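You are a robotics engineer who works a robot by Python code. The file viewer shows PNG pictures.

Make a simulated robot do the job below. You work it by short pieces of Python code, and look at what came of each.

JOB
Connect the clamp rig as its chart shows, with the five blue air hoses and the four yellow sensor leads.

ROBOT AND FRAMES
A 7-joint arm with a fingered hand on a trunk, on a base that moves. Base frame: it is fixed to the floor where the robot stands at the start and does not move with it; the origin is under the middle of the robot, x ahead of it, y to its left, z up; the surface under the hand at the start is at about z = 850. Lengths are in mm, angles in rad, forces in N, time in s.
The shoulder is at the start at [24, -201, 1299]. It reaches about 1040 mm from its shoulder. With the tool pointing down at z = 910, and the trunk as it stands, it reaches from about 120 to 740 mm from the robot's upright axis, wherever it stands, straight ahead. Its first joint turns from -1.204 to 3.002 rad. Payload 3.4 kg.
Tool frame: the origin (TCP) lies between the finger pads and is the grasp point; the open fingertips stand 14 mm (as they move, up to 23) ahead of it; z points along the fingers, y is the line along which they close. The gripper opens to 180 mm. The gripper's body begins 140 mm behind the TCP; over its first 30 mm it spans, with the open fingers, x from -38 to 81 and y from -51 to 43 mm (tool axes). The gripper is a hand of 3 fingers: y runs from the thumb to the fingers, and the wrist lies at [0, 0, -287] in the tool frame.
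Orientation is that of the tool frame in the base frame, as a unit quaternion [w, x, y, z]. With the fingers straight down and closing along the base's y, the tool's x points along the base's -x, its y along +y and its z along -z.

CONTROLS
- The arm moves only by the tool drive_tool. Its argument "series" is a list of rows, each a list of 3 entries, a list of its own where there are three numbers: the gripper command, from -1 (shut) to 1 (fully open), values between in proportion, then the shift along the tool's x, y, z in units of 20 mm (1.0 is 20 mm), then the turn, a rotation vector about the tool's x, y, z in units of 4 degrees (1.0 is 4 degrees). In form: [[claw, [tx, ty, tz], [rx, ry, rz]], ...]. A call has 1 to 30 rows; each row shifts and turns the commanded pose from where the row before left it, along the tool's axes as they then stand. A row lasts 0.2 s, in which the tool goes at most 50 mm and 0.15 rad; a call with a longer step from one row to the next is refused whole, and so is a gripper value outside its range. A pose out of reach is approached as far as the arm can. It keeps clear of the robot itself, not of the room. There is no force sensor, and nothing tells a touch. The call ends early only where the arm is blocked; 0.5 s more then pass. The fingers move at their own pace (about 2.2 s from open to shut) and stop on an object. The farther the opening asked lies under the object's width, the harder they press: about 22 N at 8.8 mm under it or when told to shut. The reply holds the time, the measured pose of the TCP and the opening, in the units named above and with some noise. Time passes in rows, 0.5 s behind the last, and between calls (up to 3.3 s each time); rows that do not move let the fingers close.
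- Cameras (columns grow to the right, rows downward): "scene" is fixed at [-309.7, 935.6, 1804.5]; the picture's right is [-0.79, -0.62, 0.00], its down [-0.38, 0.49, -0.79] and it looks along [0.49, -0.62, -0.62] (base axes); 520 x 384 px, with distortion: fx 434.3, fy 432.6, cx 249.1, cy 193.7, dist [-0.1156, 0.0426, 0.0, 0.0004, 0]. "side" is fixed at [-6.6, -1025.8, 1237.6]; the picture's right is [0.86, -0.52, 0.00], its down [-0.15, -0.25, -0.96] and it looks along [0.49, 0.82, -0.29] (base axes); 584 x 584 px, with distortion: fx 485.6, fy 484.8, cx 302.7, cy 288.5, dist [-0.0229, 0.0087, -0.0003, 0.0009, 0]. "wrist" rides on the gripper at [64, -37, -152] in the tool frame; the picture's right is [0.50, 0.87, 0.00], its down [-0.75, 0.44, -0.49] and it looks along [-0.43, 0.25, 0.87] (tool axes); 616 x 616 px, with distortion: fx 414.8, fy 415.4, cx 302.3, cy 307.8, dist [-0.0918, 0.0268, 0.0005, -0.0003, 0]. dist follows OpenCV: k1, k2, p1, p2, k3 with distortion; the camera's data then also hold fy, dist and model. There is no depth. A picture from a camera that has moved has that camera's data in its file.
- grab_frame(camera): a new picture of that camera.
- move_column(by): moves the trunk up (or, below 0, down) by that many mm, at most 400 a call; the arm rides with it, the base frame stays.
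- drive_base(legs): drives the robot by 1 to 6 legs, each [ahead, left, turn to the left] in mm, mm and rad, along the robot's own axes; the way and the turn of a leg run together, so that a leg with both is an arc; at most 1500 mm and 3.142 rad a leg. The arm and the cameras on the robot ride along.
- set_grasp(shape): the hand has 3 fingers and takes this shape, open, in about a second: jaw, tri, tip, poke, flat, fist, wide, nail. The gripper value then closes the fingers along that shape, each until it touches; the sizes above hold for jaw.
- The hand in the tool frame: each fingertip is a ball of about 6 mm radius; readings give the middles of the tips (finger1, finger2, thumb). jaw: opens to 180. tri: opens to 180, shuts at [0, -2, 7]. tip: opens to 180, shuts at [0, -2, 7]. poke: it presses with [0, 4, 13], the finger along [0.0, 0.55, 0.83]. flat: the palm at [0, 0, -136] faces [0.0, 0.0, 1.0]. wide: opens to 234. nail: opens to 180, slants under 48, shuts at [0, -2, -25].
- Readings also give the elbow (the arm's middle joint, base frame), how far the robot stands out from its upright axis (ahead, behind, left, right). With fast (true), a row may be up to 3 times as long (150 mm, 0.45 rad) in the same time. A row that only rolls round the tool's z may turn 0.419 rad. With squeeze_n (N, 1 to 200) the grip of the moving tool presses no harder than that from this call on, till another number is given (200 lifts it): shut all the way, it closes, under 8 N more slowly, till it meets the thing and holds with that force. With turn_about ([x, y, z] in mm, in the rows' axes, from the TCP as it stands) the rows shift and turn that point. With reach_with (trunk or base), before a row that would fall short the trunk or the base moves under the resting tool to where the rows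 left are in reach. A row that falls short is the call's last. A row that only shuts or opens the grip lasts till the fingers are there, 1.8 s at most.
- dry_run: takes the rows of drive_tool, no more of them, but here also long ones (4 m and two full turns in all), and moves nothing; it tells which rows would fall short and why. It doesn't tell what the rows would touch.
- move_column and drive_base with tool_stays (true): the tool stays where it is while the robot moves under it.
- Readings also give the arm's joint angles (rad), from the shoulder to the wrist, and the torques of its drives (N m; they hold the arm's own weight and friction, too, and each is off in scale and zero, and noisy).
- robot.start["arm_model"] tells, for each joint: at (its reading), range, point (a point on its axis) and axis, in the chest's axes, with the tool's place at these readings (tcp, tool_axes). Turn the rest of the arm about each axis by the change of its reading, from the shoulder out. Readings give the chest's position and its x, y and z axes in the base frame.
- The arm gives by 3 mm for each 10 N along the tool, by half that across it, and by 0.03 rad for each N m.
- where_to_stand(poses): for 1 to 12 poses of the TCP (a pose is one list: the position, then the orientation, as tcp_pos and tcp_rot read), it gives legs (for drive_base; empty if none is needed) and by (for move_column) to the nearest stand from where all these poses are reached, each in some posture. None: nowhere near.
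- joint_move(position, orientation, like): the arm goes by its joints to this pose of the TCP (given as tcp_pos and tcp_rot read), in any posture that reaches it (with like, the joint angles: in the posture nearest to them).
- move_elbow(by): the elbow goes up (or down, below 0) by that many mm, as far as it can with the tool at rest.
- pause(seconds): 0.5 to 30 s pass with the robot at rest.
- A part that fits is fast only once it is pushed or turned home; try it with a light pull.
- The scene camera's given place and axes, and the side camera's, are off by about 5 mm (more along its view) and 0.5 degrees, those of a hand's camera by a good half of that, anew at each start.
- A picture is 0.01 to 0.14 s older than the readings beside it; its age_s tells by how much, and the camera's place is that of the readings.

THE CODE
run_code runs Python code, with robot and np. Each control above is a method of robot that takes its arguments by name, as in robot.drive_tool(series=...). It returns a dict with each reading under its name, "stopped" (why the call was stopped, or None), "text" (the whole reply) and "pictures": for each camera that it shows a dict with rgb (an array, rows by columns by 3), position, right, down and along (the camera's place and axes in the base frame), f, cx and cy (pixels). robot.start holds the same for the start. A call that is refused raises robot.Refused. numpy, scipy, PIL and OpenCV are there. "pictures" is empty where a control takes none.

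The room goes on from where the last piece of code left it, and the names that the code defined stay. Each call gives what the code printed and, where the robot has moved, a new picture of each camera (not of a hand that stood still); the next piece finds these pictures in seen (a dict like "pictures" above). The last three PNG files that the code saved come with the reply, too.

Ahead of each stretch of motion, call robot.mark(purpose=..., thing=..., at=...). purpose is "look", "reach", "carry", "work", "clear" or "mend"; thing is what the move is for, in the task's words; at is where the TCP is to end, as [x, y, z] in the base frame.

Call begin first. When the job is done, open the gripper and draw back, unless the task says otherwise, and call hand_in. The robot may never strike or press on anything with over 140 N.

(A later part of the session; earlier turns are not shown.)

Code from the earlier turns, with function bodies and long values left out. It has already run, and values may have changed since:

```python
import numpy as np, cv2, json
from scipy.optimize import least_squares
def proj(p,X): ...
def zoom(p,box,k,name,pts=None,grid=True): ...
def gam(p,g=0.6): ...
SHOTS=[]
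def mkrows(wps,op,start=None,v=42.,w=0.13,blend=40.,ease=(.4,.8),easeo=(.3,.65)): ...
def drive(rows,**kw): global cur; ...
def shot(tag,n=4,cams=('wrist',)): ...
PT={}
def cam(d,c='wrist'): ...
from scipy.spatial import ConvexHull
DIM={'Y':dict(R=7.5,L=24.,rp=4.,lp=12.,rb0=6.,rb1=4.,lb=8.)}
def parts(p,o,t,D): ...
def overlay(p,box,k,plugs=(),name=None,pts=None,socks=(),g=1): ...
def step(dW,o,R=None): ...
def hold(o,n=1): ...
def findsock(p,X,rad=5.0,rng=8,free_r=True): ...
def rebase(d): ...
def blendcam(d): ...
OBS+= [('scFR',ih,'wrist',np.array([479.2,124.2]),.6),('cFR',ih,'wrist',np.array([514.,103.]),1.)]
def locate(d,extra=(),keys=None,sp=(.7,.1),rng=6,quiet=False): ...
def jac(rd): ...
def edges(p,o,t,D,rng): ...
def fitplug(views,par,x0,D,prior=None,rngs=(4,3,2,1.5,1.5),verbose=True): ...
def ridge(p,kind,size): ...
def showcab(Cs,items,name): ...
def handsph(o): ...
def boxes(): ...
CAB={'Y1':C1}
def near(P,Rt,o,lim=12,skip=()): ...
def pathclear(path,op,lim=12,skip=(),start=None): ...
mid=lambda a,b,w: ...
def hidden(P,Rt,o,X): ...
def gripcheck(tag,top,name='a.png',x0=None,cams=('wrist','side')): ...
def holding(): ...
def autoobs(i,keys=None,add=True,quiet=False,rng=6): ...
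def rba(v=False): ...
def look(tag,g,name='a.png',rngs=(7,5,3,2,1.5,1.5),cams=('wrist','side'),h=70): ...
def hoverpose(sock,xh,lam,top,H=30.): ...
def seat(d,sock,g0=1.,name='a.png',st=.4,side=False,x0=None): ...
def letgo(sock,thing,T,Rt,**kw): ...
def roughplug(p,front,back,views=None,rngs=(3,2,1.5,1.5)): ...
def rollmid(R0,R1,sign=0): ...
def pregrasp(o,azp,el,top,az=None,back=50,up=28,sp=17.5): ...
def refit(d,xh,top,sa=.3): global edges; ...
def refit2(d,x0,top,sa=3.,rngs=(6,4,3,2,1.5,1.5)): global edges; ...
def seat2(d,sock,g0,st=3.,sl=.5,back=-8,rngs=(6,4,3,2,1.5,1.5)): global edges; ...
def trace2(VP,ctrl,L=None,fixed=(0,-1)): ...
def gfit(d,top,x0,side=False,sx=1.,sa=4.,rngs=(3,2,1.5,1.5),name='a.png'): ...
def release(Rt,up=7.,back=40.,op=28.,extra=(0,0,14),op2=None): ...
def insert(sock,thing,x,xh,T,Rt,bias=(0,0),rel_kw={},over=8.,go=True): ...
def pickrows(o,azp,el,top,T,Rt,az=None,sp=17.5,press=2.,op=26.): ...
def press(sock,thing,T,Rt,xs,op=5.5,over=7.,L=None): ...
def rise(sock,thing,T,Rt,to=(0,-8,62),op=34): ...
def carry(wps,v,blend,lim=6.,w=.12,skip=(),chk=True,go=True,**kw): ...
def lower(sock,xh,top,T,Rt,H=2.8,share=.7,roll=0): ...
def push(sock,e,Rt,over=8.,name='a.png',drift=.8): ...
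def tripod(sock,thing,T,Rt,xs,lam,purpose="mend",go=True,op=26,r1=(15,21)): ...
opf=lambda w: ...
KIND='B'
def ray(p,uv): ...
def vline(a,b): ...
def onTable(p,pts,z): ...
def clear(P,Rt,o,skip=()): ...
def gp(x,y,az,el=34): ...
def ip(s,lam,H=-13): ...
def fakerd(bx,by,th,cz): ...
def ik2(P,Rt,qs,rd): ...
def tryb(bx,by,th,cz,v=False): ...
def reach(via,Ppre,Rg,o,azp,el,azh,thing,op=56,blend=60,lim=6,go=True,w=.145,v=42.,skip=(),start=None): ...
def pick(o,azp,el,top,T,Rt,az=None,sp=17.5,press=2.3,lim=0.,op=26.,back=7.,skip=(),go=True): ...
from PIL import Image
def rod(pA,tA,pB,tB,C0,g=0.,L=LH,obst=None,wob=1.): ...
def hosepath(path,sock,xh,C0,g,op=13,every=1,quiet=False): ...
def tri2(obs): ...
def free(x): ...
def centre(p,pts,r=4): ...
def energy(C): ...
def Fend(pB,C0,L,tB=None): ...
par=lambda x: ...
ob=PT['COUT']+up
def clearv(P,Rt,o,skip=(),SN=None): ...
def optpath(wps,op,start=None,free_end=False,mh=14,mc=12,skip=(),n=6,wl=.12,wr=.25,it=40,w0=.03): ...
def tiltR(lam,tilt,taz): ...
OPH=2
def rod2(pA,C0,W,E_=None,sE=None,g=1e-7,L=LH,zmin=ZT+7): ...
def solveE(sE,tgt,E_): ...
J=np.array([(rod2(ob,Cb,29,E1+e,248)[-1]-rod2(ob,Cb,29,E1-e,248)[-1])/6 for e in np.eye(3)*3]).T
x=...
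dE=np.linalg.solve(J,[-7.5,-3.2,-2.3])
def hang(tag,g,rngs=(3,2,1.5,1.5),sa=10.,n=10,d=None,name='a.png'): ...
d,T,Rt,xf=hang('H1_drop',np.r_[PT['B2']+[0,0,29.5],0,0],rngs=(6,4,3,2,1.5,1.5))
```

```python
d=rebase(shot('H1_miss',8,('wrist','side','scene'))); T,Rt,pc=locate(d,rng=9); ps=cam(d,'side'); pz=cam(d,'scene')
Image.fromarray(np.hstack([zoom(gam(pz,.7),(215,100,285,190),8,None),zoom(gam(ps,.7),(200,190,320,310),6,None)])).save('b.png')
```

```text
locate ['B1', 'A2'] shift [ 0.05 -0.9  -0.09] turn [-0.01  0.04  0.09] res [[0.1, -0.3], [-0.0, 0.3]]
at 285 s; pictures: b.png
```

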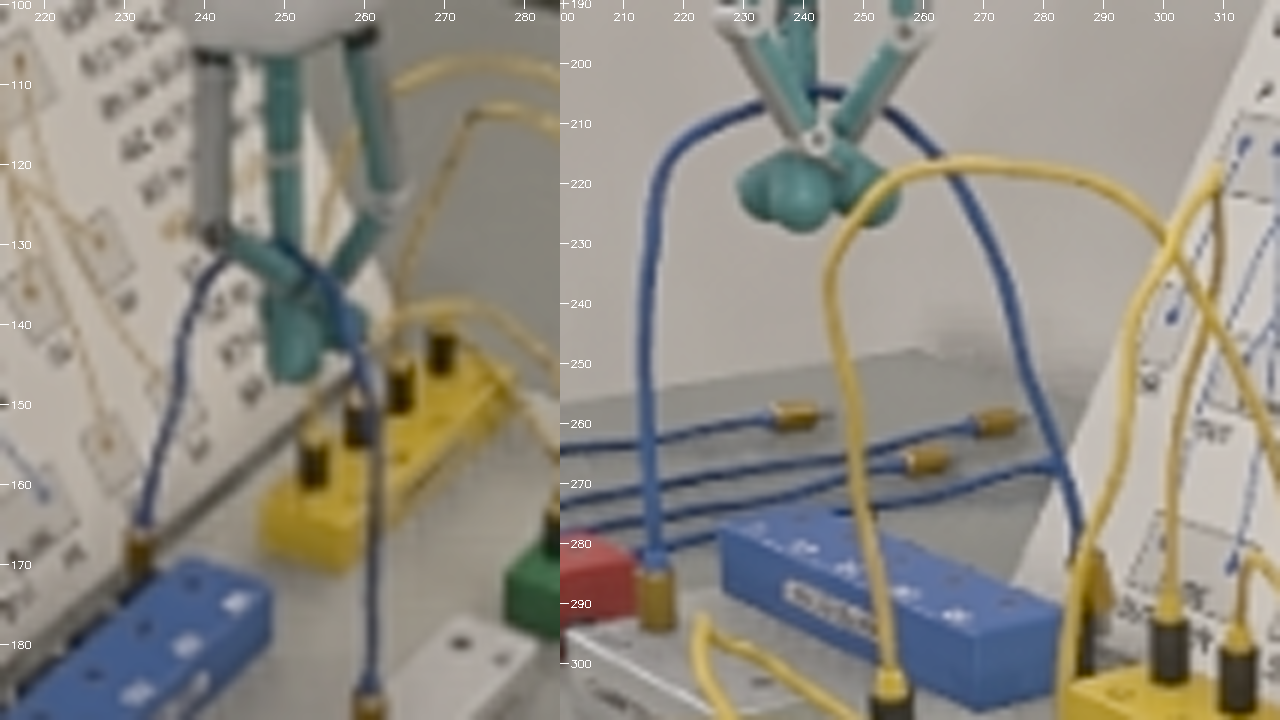

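```python
m_=tri2([(pz,(232.2,168.5)),(ps,(288.2,286))]); print(m_,proj(pz,m_),proj(ps,m_))
e_=m_+[-1.5,0,19.8]
wp_=[(364,5),(362,45),(352,100),(338,170),(320,230),(300,285),(280,330),(258,355),(235,365),(221,360),(219,345)]
sp_=[(215.2,278),(214.3,260),(214.3,240),(216,220),(220,212.5),(230,207.5),(243,204.6),(256,209),(264,217),(271,232),(277,251),(283,267),(286,277)]
zp_=[(261,181),(261.3,168),(261,152),(258.5,141),(254,134),(250,130.5),(242.5,132),(238.5,139),(236.3,150),(233.5,160)]
C=trace2([(ps,sp_),(pz,zp_),(pc,wp_)],[ob,ob+[0,-3,45],ob+[2,-5,90],[378,-20,1065],[410,-25,1100],[455,-35,1098],[490,-45,1065],[510,-50,1020],[525,-55,975],e_],L=425)
showcab([C],[(pc,(100,0,460,420),1),(pz,(215,100,285,190),6),(ps,(200,190,320,310),4)],'c.png'); CAB['H1']=H1now=C
s_=np.r_[0,np.cumsum(np.linalg.norm(np.diff(C,axis=0),axis=1))]; Ct=(C-T)@Rt
for i in range(45,85,4): print(s_[i].round(),C[i].round(),Ct[i].round())
iE=np.argmin(np.abs(Ct[:,0]-3)); E0=C[iE]; sE=s_[iE]*425/s_[-1]; print(E0,sE)
for W in (15,20,29):
    C3=rod2(ob,C,W,E0,sE); F=rod2.F; ft=F@rod2.t; print(W,C3[-1].round(),e_.round(),F.round(),'slide %.2f'%(ft/np.sqrt(F@F-ft**2)))
off=e_-C3[-1]; print(off)
E2=solveE(sE,PT['B2']+[-3,0,44+5],E0); print(E2-E0)
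```

```text
[532.01 -56.6  900.76] [[231.84 167.78]] [[287.76 286.55]]
length 431.0 cost 17
163.0 [ 388.  -23. 1086.] [-39.  -9. -21.]
178.0 [ 399.  -28. 1093.] [-27.  -6. -30.]
192.0 [ 411.  -33. 1098.] [-14.  -5. -36.]
207.0 [ 425.  -37. 1100.] [ -0.  -5. -39.]
221.0 [ 439.  -40. 1098.] [ 14.  -7. -39.]
236.0 [ 452.  -43. 1094.] [ 28.  -9. -36.]
250.0 [ 464.  -44. 1086.] [ 40. -11. -30.]
264.0 [ 474.  -46. 1076.] [ 51. -14. -21.]
279.0 [ 482.  -47. 1064.] [ 61. -16. -10.]
293.0 [ 489.  -48. 1051.] [ 68. -18.   2.]
[ 428.5   -37.95 1099.78] 207.67653506492562
15 [529. -81. 929.] [531. -57. 921.] [ 10.  -4. -23.] slide 0.36
20 [515. -74. 920.] [531. -57. 921.] [  9.  -4. -32.] slide 0.25
29 [498. -67. 910.] [531. -57. 921.] [  8.  -3. -48.] slide 0.19
[32.33 10.87 10.23]
207.67653506492562 E [ 413.   -7. 1115.] res [36.6 66.4 -0. ] F [  3.  -7. -63.] slide -0.15
[-15.04  30.91  15.33]
at 285 s; pictures: c.png
```

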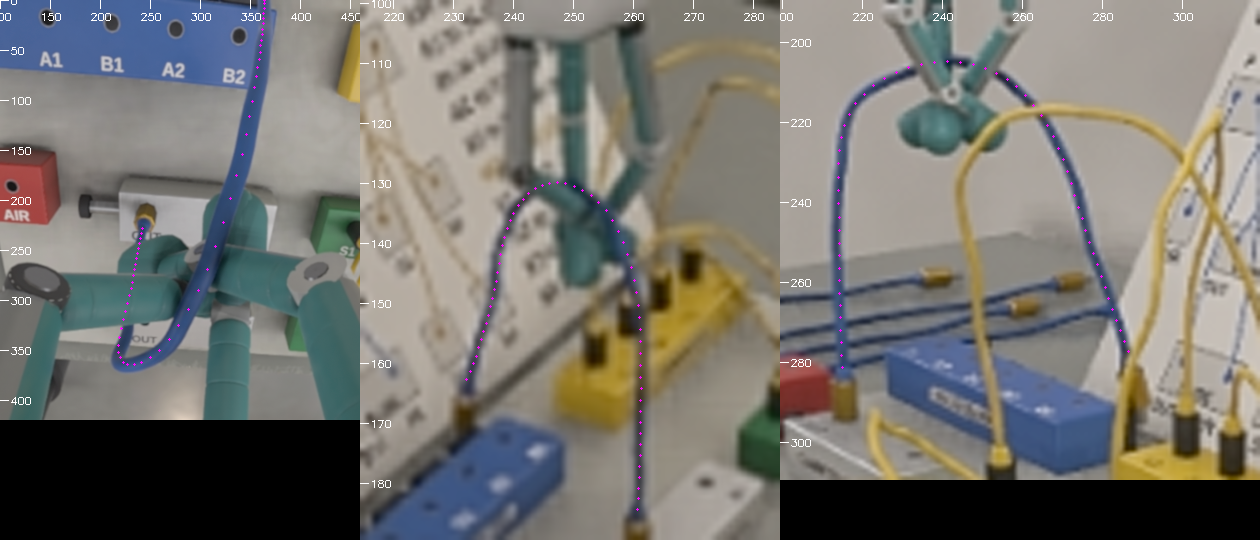

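```python
P1=T+[-7,8,28]
rows=mkrows([(T+[0,2,21],Rt),(P1,Rt)],OPH,start=(T,Rt),v=6,blend=8,ease=(.5,),easeo=(.3,.6,.85)); print(len(rows),robot.dry_run(series=rows)['text'][:60])
robot.mark(purpose="mend",thing="hang the first blue hose's plug over B2",at=P1.tolist())
drive(rows+hold(OPH,2))
```

```text
8 every row is in reach
fingertips at the last pose, as now be
t 287.5 stopped None tcp [412.4, -34.2, 1086.5] [0.025, 0.986, -0.157, -0.056] open 0.0 tips [[-14.4, -21.1, -3.7], [32.4, -2.9, -7.2], [0.4, 18.5, -2.3]]
   q [2.208, 1.122, -2.077, 1.553, -1.283, 1.737, -0.609] tq [17.11, -8.85, 10.55, -1.01, 0.91, -0.06, 0.11] elbow [178.1, -258.9, 1346.7] chest [-138.4, 202.5, 1250.1]
at 288 s; pictures: scene, wrist, side
```

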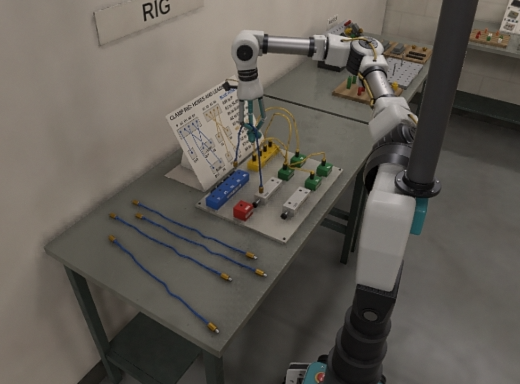

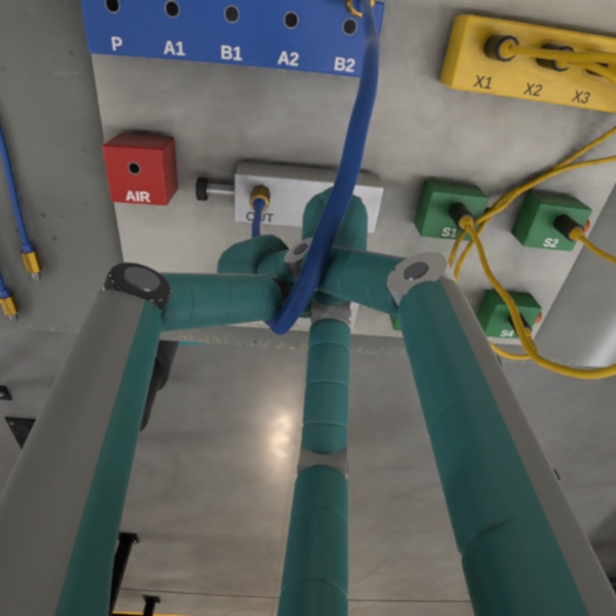

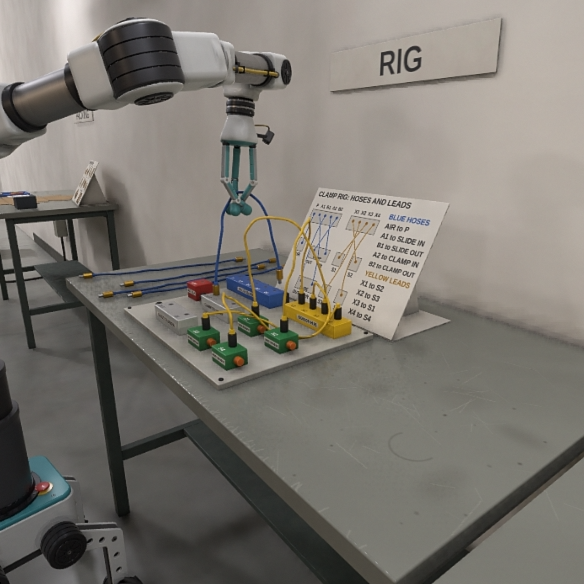

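```python
d=rebase(shot('H1_h10',8,('wrist','side','scene'))); ps=cam(d,'side'); pz=cam(d,'scene'); p=blendcam(d)
Image.fromarray(np.hstack([zoom(gam(pz,.7),(220,140,260,180),15,None),zoom(gam(ps,.7),(255,255,295,295),15,None),zoom(gam(p,.7),(330,0,390,60),10,None)])).save('b.png')
bk=tri2([(p,(361,1)),(ps,(278,270))]); print(bk)
```

```text
[510.44 -50.23 943.29]
at 293 s; pictures: b.png
```

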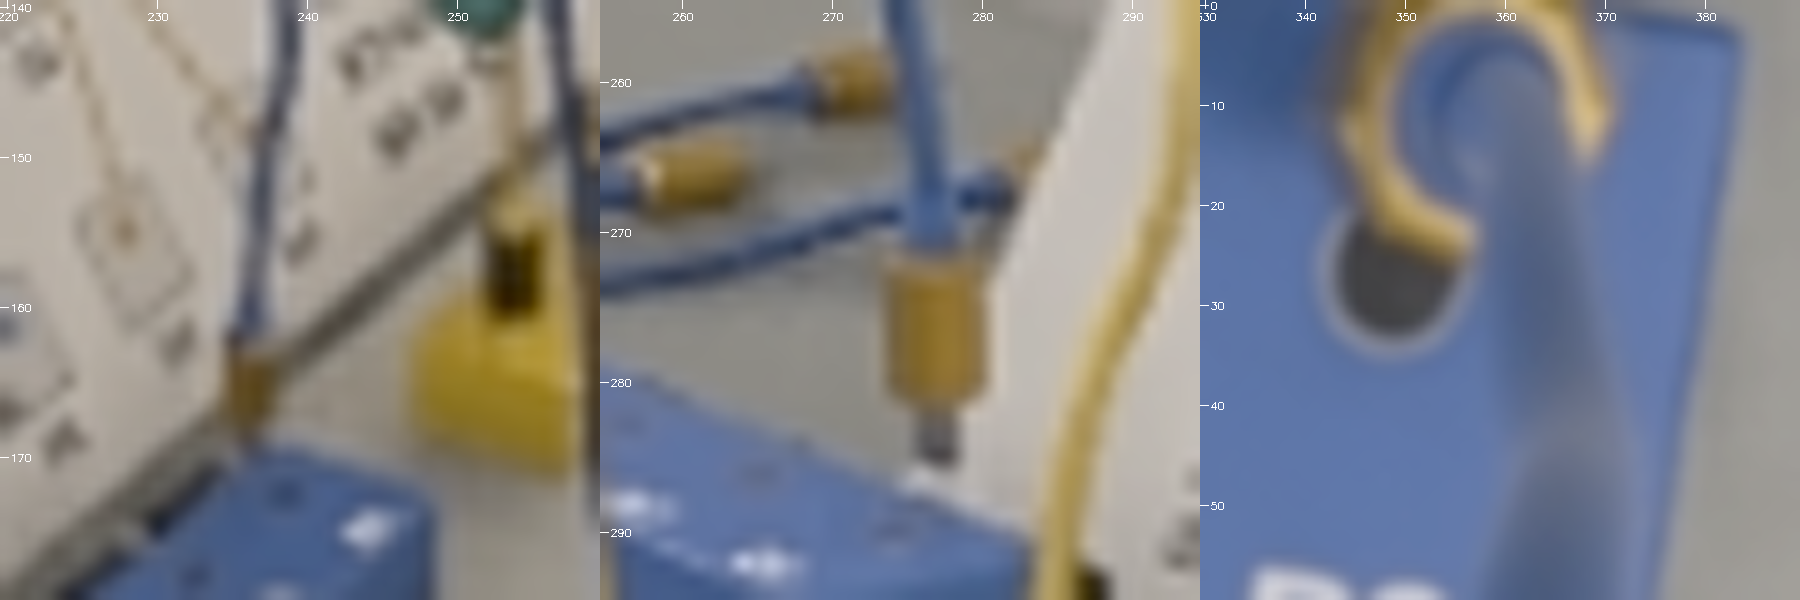

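```python
bk=tri2([(p,(357,11)),(ps,(276.8,272))]); print(bk)
d,T,Rt,xf=hang('',np.r_[bk,1,0],d=d,rngs=(4,3,2,1.5))
E1=T+Rt@[3,-5,-39.]; print(E1,np.linalg.norm(E1-ob))
for s in (212,216,222):
    Cb=rod2(ob,H1now,25,E1,s); J=np.array([(rod2(ob,Cb,25,E1+e,s)[-1]-rod2(ob,Cb,25,E1-e,s)[-1])/4 for e in np.eye(3)*2]).T; print(s,Cb[-1],J.round(2))
```

```text
[505.39 -49.85 938.86]
locate [] shift [ 0.64 -1.16  0.44] turn [0.02 0.04 0.09] res [[0.1, -0.2], [-0.0, -0.3], [0.0, 0.3], [-0.0, 0.2]]
fit [506.07 -51.5  941.48   2.92  -2.77] n [72, 28] med 0.22 sd [0.18 0.19 0.89 1.14 0.65]
tip - B2 [10.45 -0.1   9.18] back [ 8.64  1.62 44.69]
[ 421.22  -30.13 1125.95] 206.12225048004998
212 [514.92 -61.57 961.34] [[ 1.29  0.49  0.89]
 [ 0.49  2.58 -0.3 ]
 [ 0.15 -0.05  2.22]]
216 [512.62 -60.77 963.04] [[ 1.29  0.47  0.89]
 [ 0.48  2.54 -0.3 ]
 [ 0.15 -0.05  2.19]]
222 [508.29 -59.3  964.38] [[ 1.26  0.46  0.8 ]
 [ 0.46  2.47 -0.27]
 [ 0.11 -0.04  1.98]]
at 293 s; pictures: a.png
```

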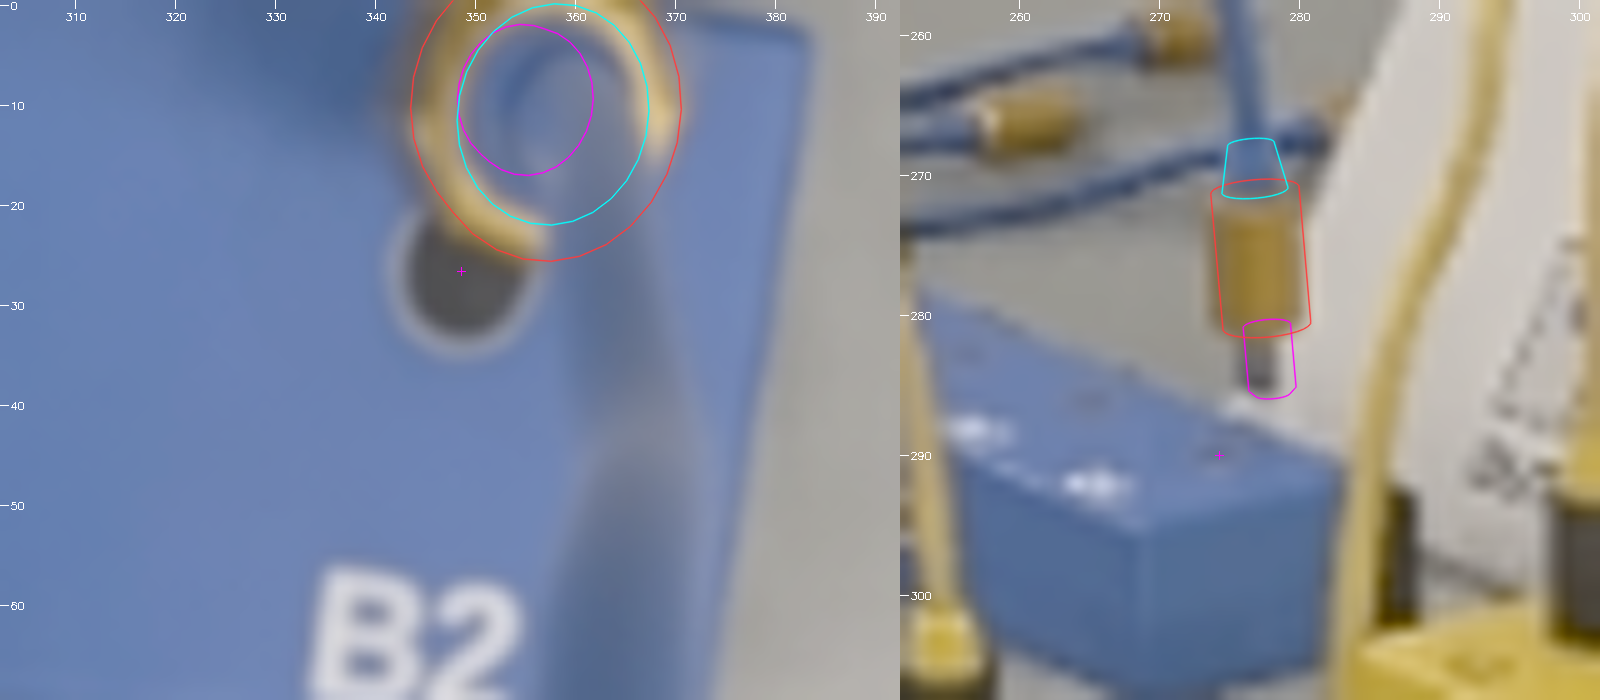

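```python
dE=np.array([-5.6,-.3,-2.8]); T0=T.copy()
drive([step(dE*w,OPH,Rt) for w in (.1,.25,.3,.25,.1)]+hold(OPH,3))
```

```text
t 294.2 stopped None tcp [407.4, -33.9, 1085.7] [0.024, 0.986, -0.158, -0.055] open 0.0 tips [[-14.4, -21.1, -3.7], [32.4, -2.9, -7.2], [0.4, 18.5, -2.3]]
   q [2.21, 1.133, -2.075, 1.574, -1.286, 1.737, -0.597] tq [16.66, -8.1, 10.15, -0.87, 0.81, 0.02, 0.1] elbow [176.2, -260.3, 1343.2] chest [-138.5, 202.5, 1250.1]
at 294 s; pictures: scene, wrist, side
```

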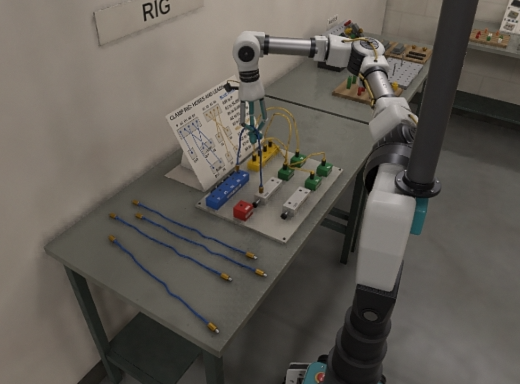

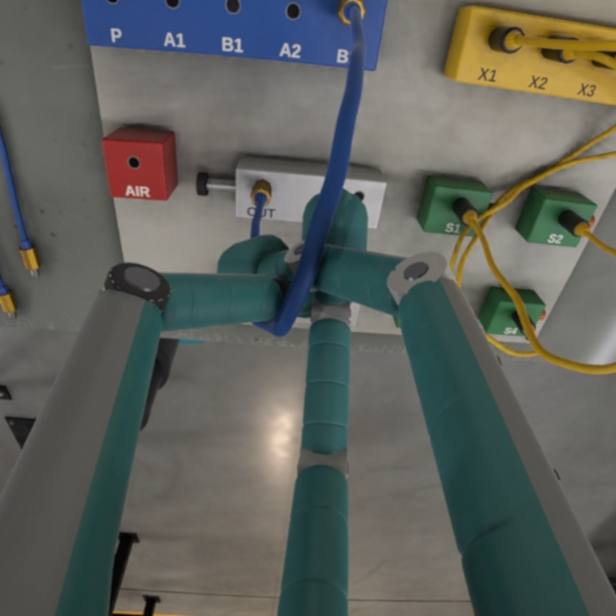

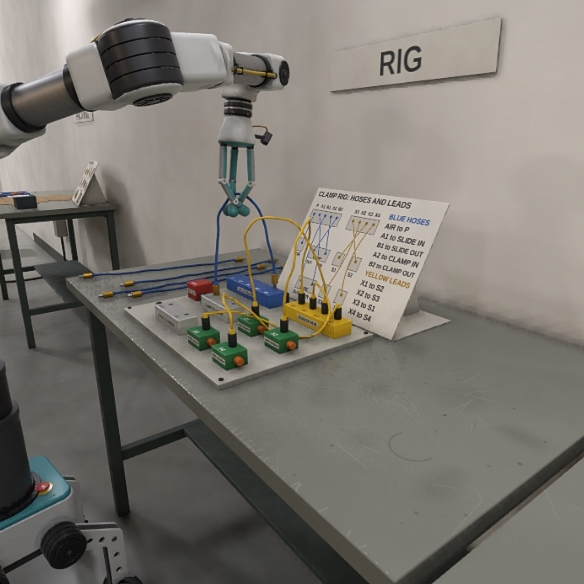

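```python
def silh(d,x0,name='a.png'):
    pc=d['pc']; ps=cam(d,'side'); im=cv2.GaussianBlur(pc['rgb'].astype(np.float32),(0,0),.5); br=im[...,2]-im[...,0]
    c=proj(pc,x0[:3])[0]; pts=[]
    for a in np.radians(np.arange(0,360,6)):
        u=np.array([np.cos(a),np.sin(a)]); r=np.arange(9,24,.1); q=c+r[:,None]*u
        if q[:,1].min()<0: r=r[q[:,1]>=0]; q=c+r[:,None]*u
        if len(r)<30: continue
        v=cv2.remap(br,q[:,:1].astype(np.float32),q[:,1:].astype(np.float32),cv2.INTER_LINEAR).ravel()
        if v.min()>-10 or v[-1]<30: continue
        j=np.argmin(v); k=j+np.argmax(v[j:]>.5*np.median(v[-15:])); pts.append(q[k])
    pts=np.array(pts); D=dict(DIM[KIND])
    def f(x):
        o,t=free(x); uv=parts(pc,o,t,dict(D,R=x[5]))[1]; H=ConvexHull(uv).equations; e=(pts@H[:,:2].T+H[:,2]).max(1)
        return np.r_[e/.4,(x[2]-x0[2])/.5,x[3:5]/8,(x[5]-7.6)/.15]
    r=least_squares(f,np.r_[x0,7.6],loss='soft_l1'); x=r.x[:5]; o,t=free(x); print('silhouette',r.x,len(pts),'tip - B2',o+12*t-PT['B2'])
    u=proj(pc,PT['B2'])[0].astype(int); y0=max(0,u[1]-30)
    a=overlay(pc,(u[0]-30,y0,u[0]+30,y0+58),12,[(o,t,D)],g=.6,pts=np.vstack([pts,proj(pc,PT['B2'])])); b=overlay(ps,(260,266,289,295),24,[(o,t,D)],g=.6,pts=proj(ps,PT['B2']))
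    Image.fromarray(np.hstack([a,b])).save(name); return x
d,T,Rt,xf=hang('H1_h11',np.r_[PT['B2']+[0,0,39],0,0],rngs=(6,4,3,2,1.5)); print(T-T0); xs_=silh(d,xf,'b.png')
```

```text
locate [] shift [-0.11 -0.86  0.63] turn [-0.04  0.04  0.04] res [[0.1, -0.0], [-0.1, 0.1]]
fit [499.94 -48.05 936.12   1.17  -3.43] n [74, 27] med 0.27 sd [0.21 0.18 0.9  0.86 0.66]
tip - B2 [3.23 2.95 3.81] back [ 2.51  5.08 39.34]
[-5.52  0.41 -2.31]
silhouette [499.8  -48.33 936.16   1.37   0.92   7.85] 33 tip - B2 [3.22 5.36 3.79]
at 294 s; pictures: a.png, b.png
```

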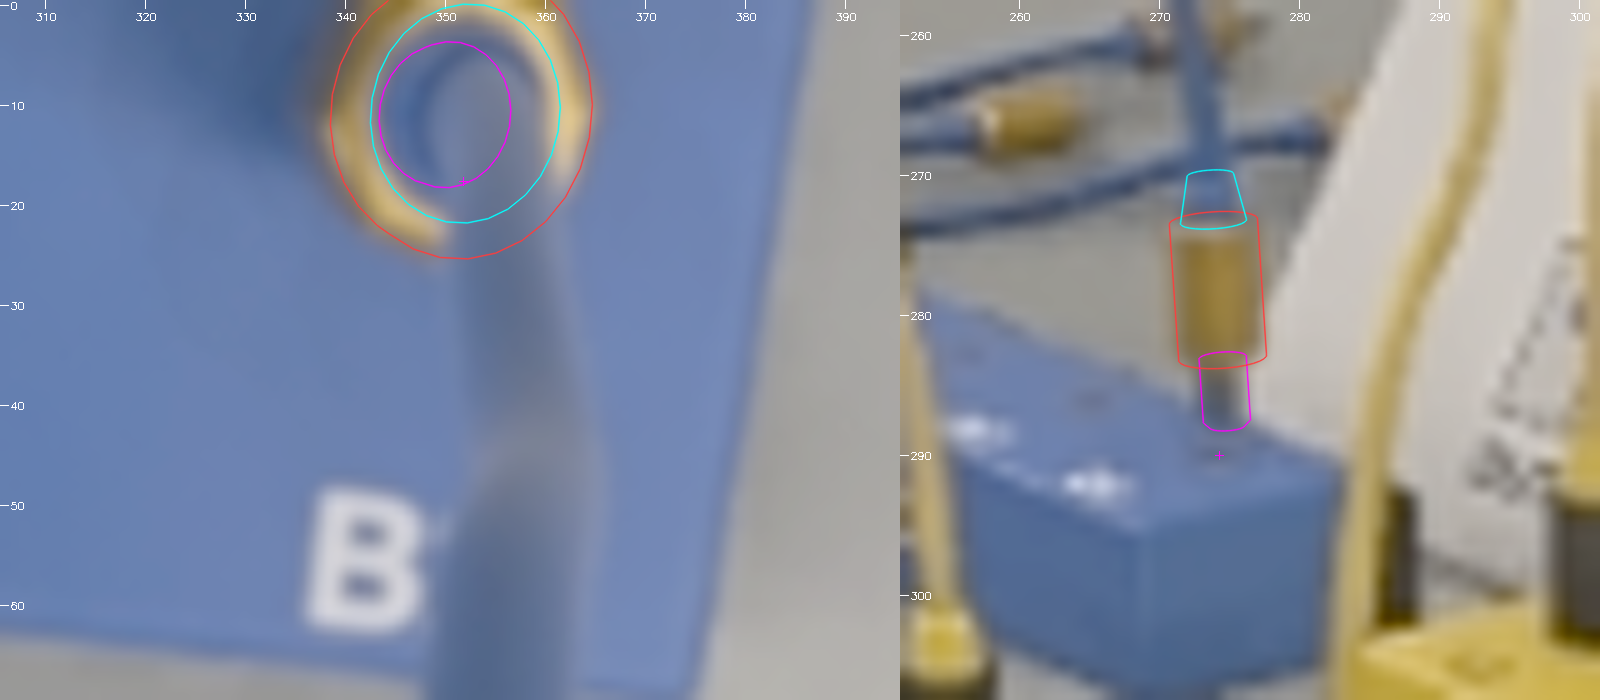

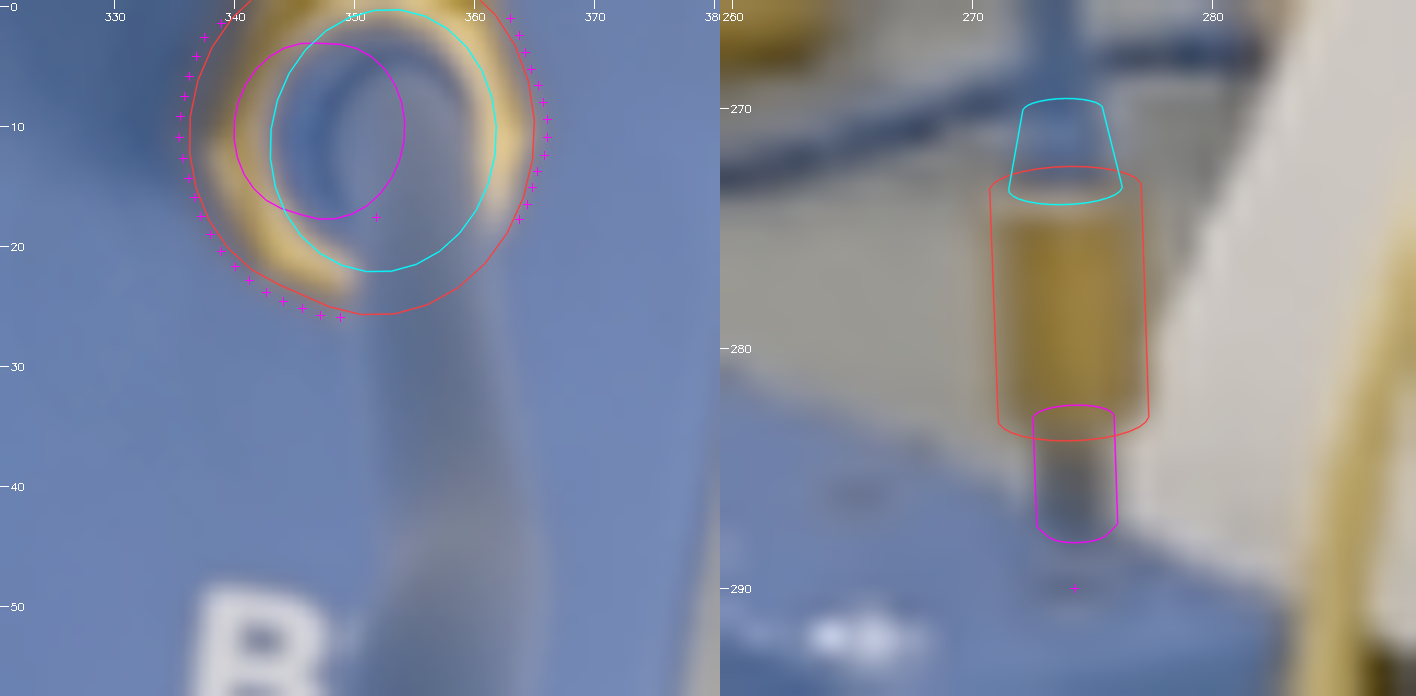

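```python
for k in range(3):
    cur=robot.pause(seconds=.6)
    d,T,Rt,xf=hang('H1_h12',xs_,rngs=(4,3,2,1.5),n=3); xs_=silh(d,xf,'b.png')
```

```text
locate [] shift [-0.12 -0.86  0.59] turn [-0.04  0.04  0.04] res [[0.1, -0.0], [-0.1, 0.1]]
fit [500.1  -47.8  936.03   1.17  -3.25] n [72, 27] med 0.22 sd [0.2  0.17 0.88 0.82 0.63]
tip - B2 [3.4  3.31 3.71] back [ 2.67  5.32 39.25]
silhouette [499.73 -48.18 936.07   1.95   0.98   7.89] 33 tip - B2 [3.52 5.55 3.71]
locate [] shift [-0.13 -0.84  0.59] turn [-0.04  0.04  0.03] res [[0.1, -0.0], [-0.1, 0.1]]
fit [500.19 -47.8  936.09   0.95  -3.12] n [71, 27] med 0.20 sd [0.2  0.17 0.88 0.81 0.63]
tip - B2 [3.36 3.39 3.76] back [ 2.76  5.33 39.3 ]
silhouette [499.84 -48.14 936.13   1.53   0.89   7.89] 33 tip - B2 [3.36 5.54 3.75]
locate [] shift [-0.16 -0.83  0.6 ] turn [-0.04  0.04  0.03] res [[0.1, -0.0], [-0.1, 0.1]]
fit [500.24 -47.83 936.06   0.75  -3.27] n [71, 27] med 0.23 sd [0.19 0.18 0.89 0.8  0.64]
tip - B2 [3.28 3.27 3.73] back [ 2.81  5.3  39.27]
silhouette [499.84 -48.14 936.1    1.46   0.86   7.88] 33 tip - B2 [3.32 5.52 3.73]
at 296 s; pictures: scene, wrist, side, a.png, b.png
```

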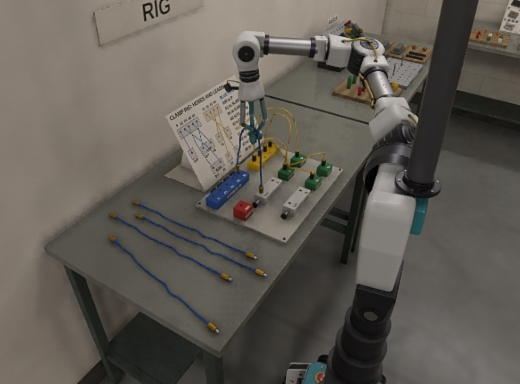

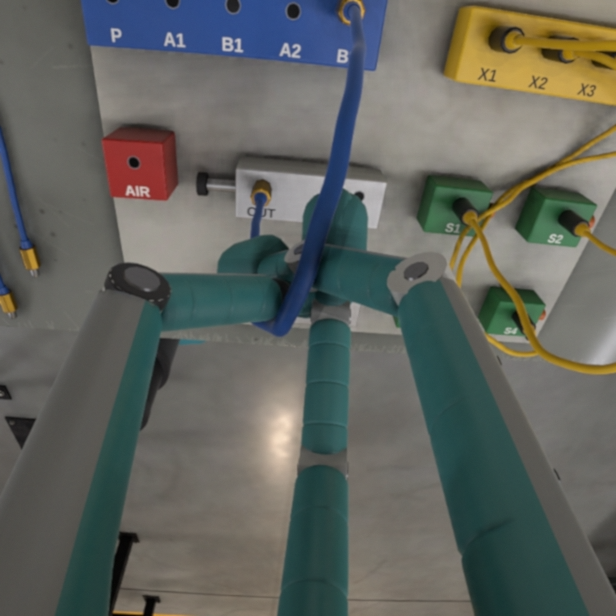

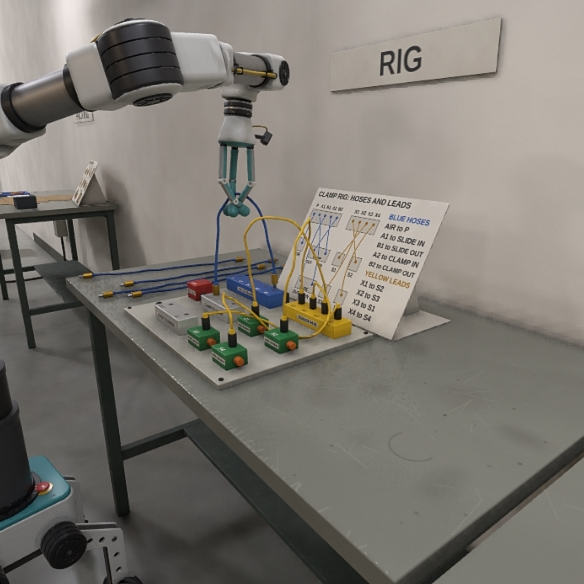

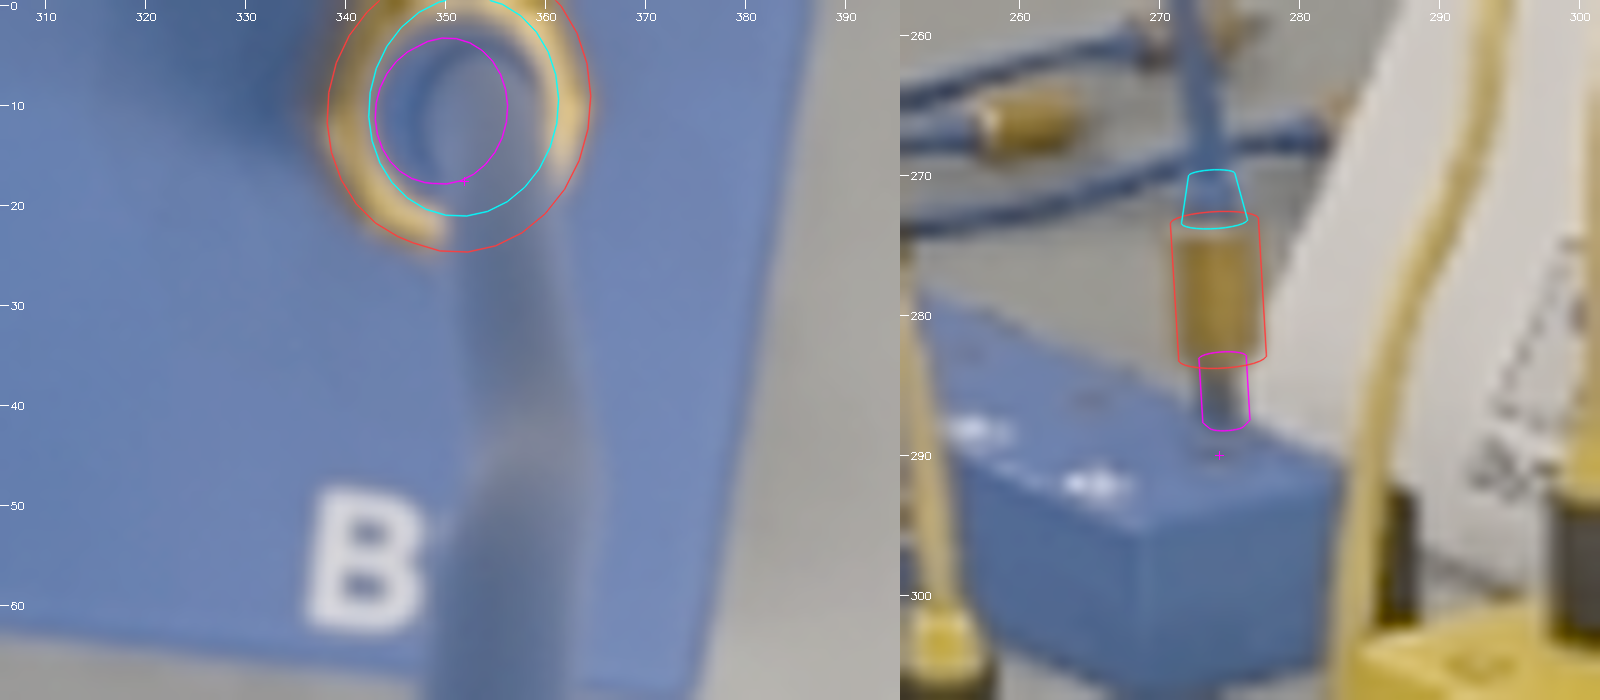

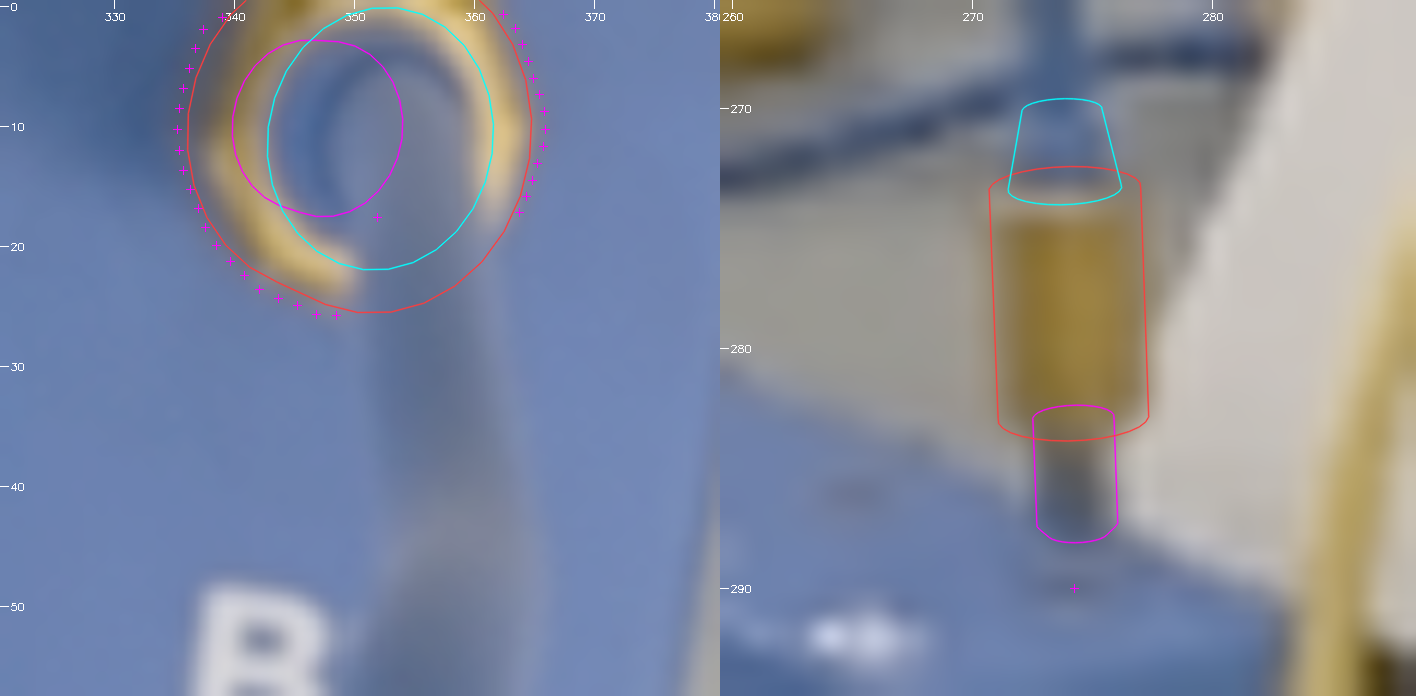

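```python
dE=np.array([-2.2,-3.0,-.3]); T0=T.copy()
drive([step(dE*w,OPH,Rt) for w in (.2,.3,.3,.2)]+hold(OPH,5))
d,T,Rt,xf=hang('H1_h13',np.r_[PT['B2']+[0,0,39],0,0],rngs=(6,4,3,2,1.5)); print(T-T0); xs_=silh(d,xf,'b.png')
```

```text
t 297.9 stopped None tcp [404.3, -38.8, 1084.9] [0.024, 0.986, -0.158, -0.055] open 0.0 tips [[-14.4, -21.1, -3.7], [32.4, -2.9, -7.2], [0.4, 18.5, -2.3]]
   q [2.211, 1.145, -2.073, 1.583, -1.292, 1.74, -0.599] tq [16.9, -8.36, 9.99, -0.82, 0.86, 0.02, 0.13] elbow [171.6, -266.6, 1342.4] chest [-138.6, 202.4, 1250.1]
locate [] shift [-0.31 -0.45  0.03] turn [-0.03  0.04 -0.  ] res [[0.0, 0.0]]
fit [497.34 -51.69 934.99   0.63  -3.08] n [75, 27] med 0.26 sd [0.21 0.18 0.92 0.8  0.66]
tip - B2 [ 0.31 -0.47  2.66] back [-0.08  1.44 38.2 ]
[-2.76 -4.05 -0.47]
silhouette [497.08 -52.05 935.03   0.83   1.1    7.82] 34 tip - B2 [0.17 1.76 2.65]
at 298 s; pictures: scene, wrist, side, a.png, b.png
```

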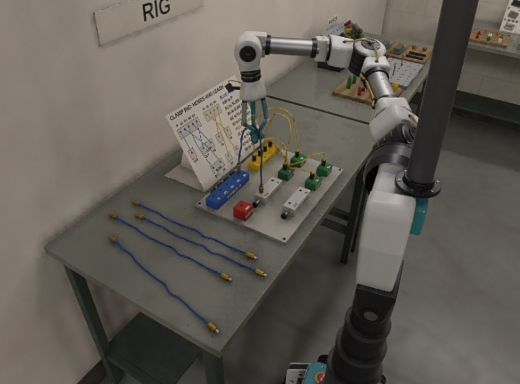

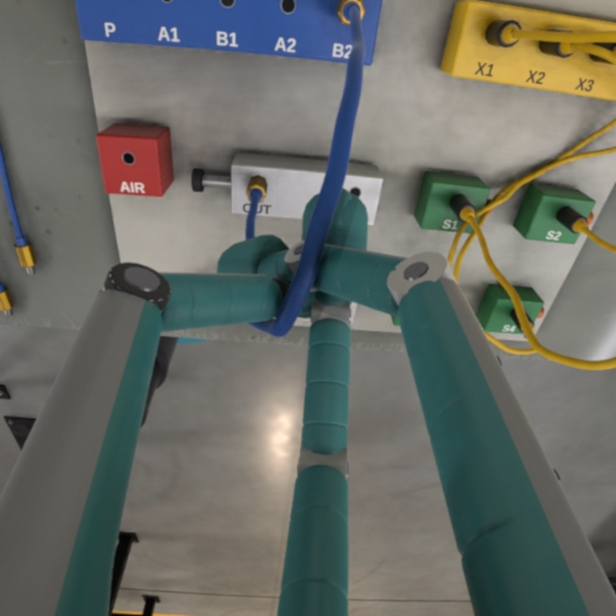

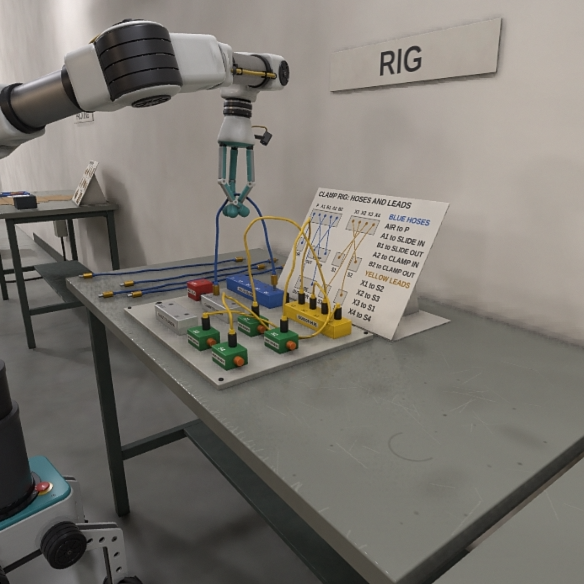

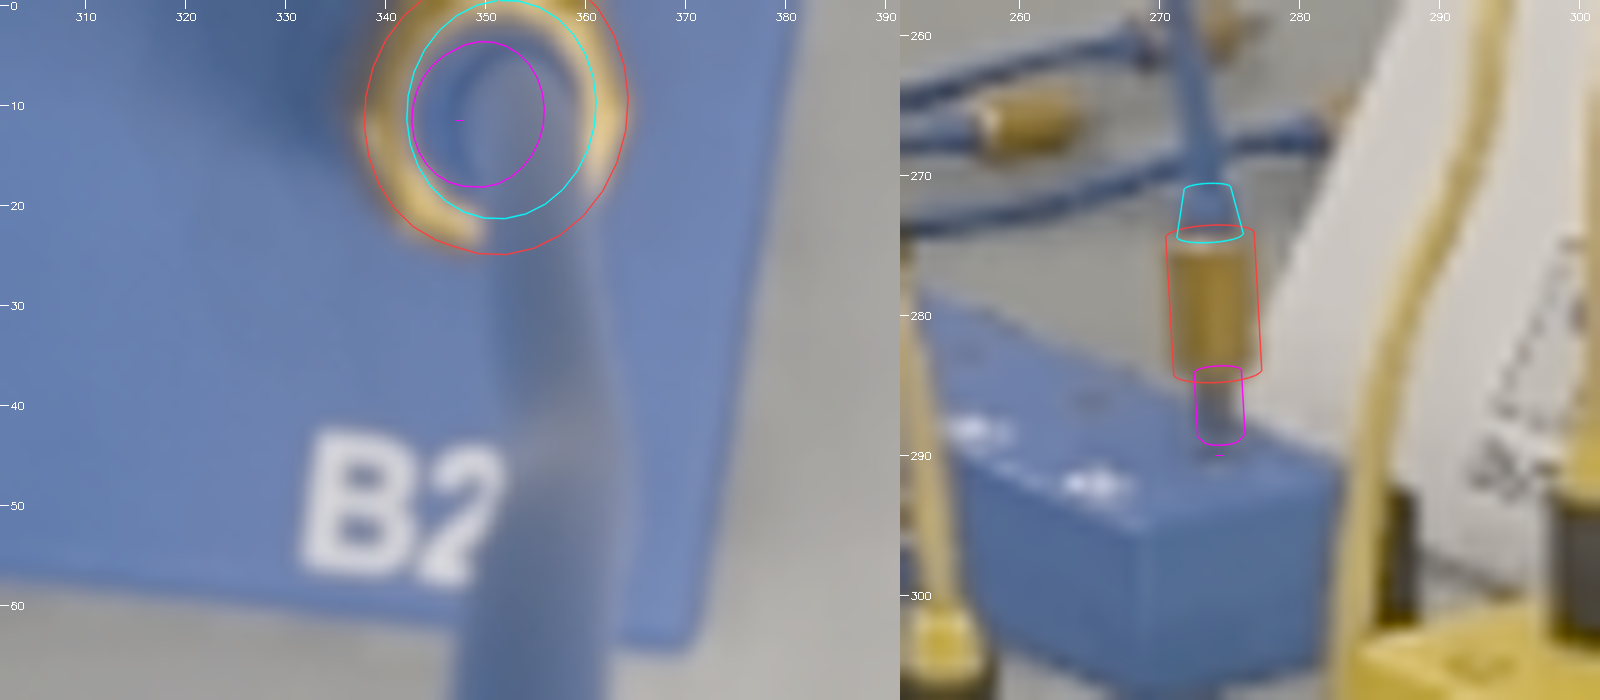

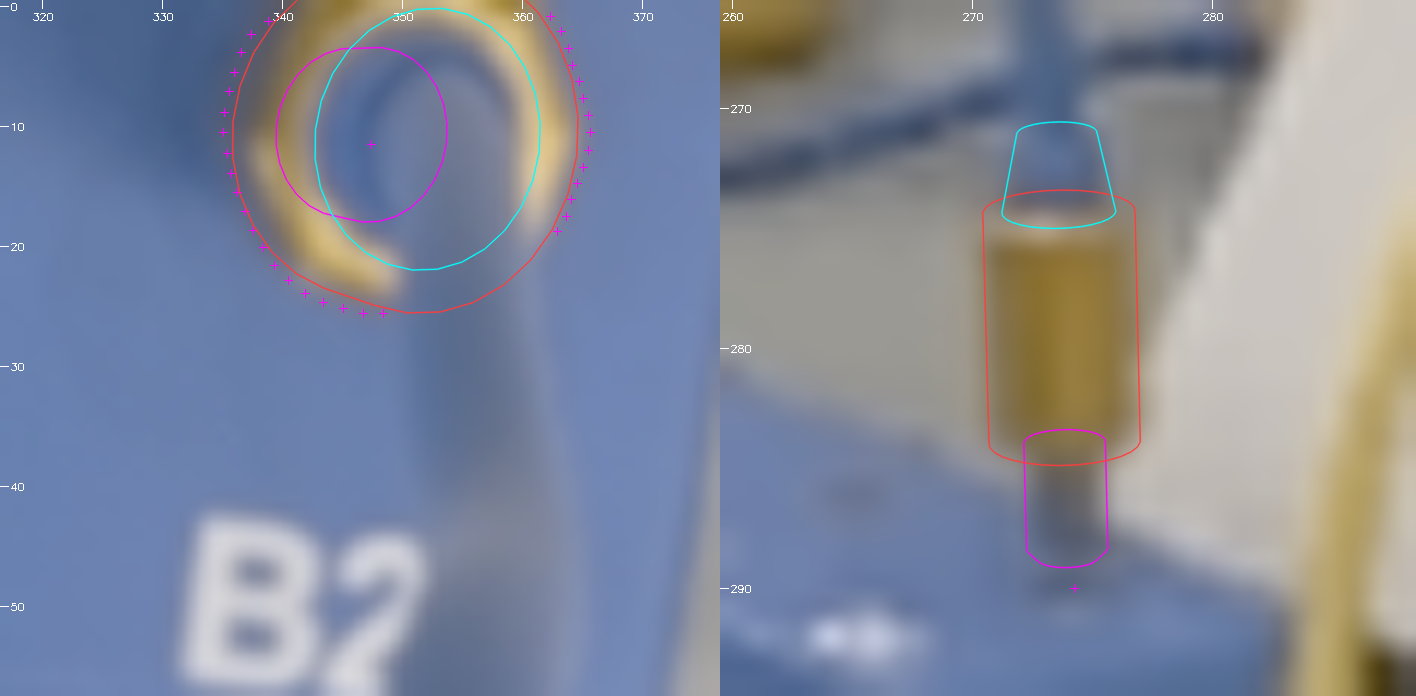

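```python
robot.mark(purpose="mend",thing="lower the first blue hose's plug into B2",at=(T+[1,-3,-4]).tolist()); T0=T.copy()
drive([step(s,OPH,Rt) for s in ([.1,-1.,-.2],[.1,-.6,-.7],[.2,-.6,-.9],[.2,-.4,-1.1],[.1,-.1,-.8])]+hold(OPH,2))
d,T,Rt,xf=hang('H1_h14',np.r_[PT['B2']+[0,0,31],0,0],rngs=(6,4,3,2,1.5)); print(T-T0); xs_=silh(d,xf,'b.png')
```

```text
t 299.4 stopped None tcp [406.3, -40.5, 1081.6] [0.024, 0.986, -0.158, -0.055] open 0.0 tips [[-14.4, -21.1, -3.7], [32.4, -2.9, -7.2], [0.4, 18.5, -2.3]]
   q [2.206, 1.15, -2.075, 1.581, -1.297, 1.737, -0.606] tq [15.96, -8.08, 9.89, -0.8, 0.77, -0.01, 0.12] elbow [173.4, -266.4, 1339.7] chest [-138.6, 202.4, 1250.1]
locate [] shift [-0.12 -0.26 -0.01] turn [-0.01  0.02  0.  ] res [[0.0, 0.0]]
fit [497.99 -53.64 934.13  15.29   6.84] n [28, 25] med 0.07 sd [0.44 0.24 1.02 3.13 1.98]
tip - B2 [9.67 3.56 3.17] back [ 0.56 -0.51 37.34]
[ 1.05 -2.39 -3.06]
silhouette [503.01 -48.34 934.13   3.59  -1.19   7.6 ] 5 tip - B2 [7.8  4.04 1.82]
at 301 s; pictures: scene, wrist, side, a.png, b.png
```

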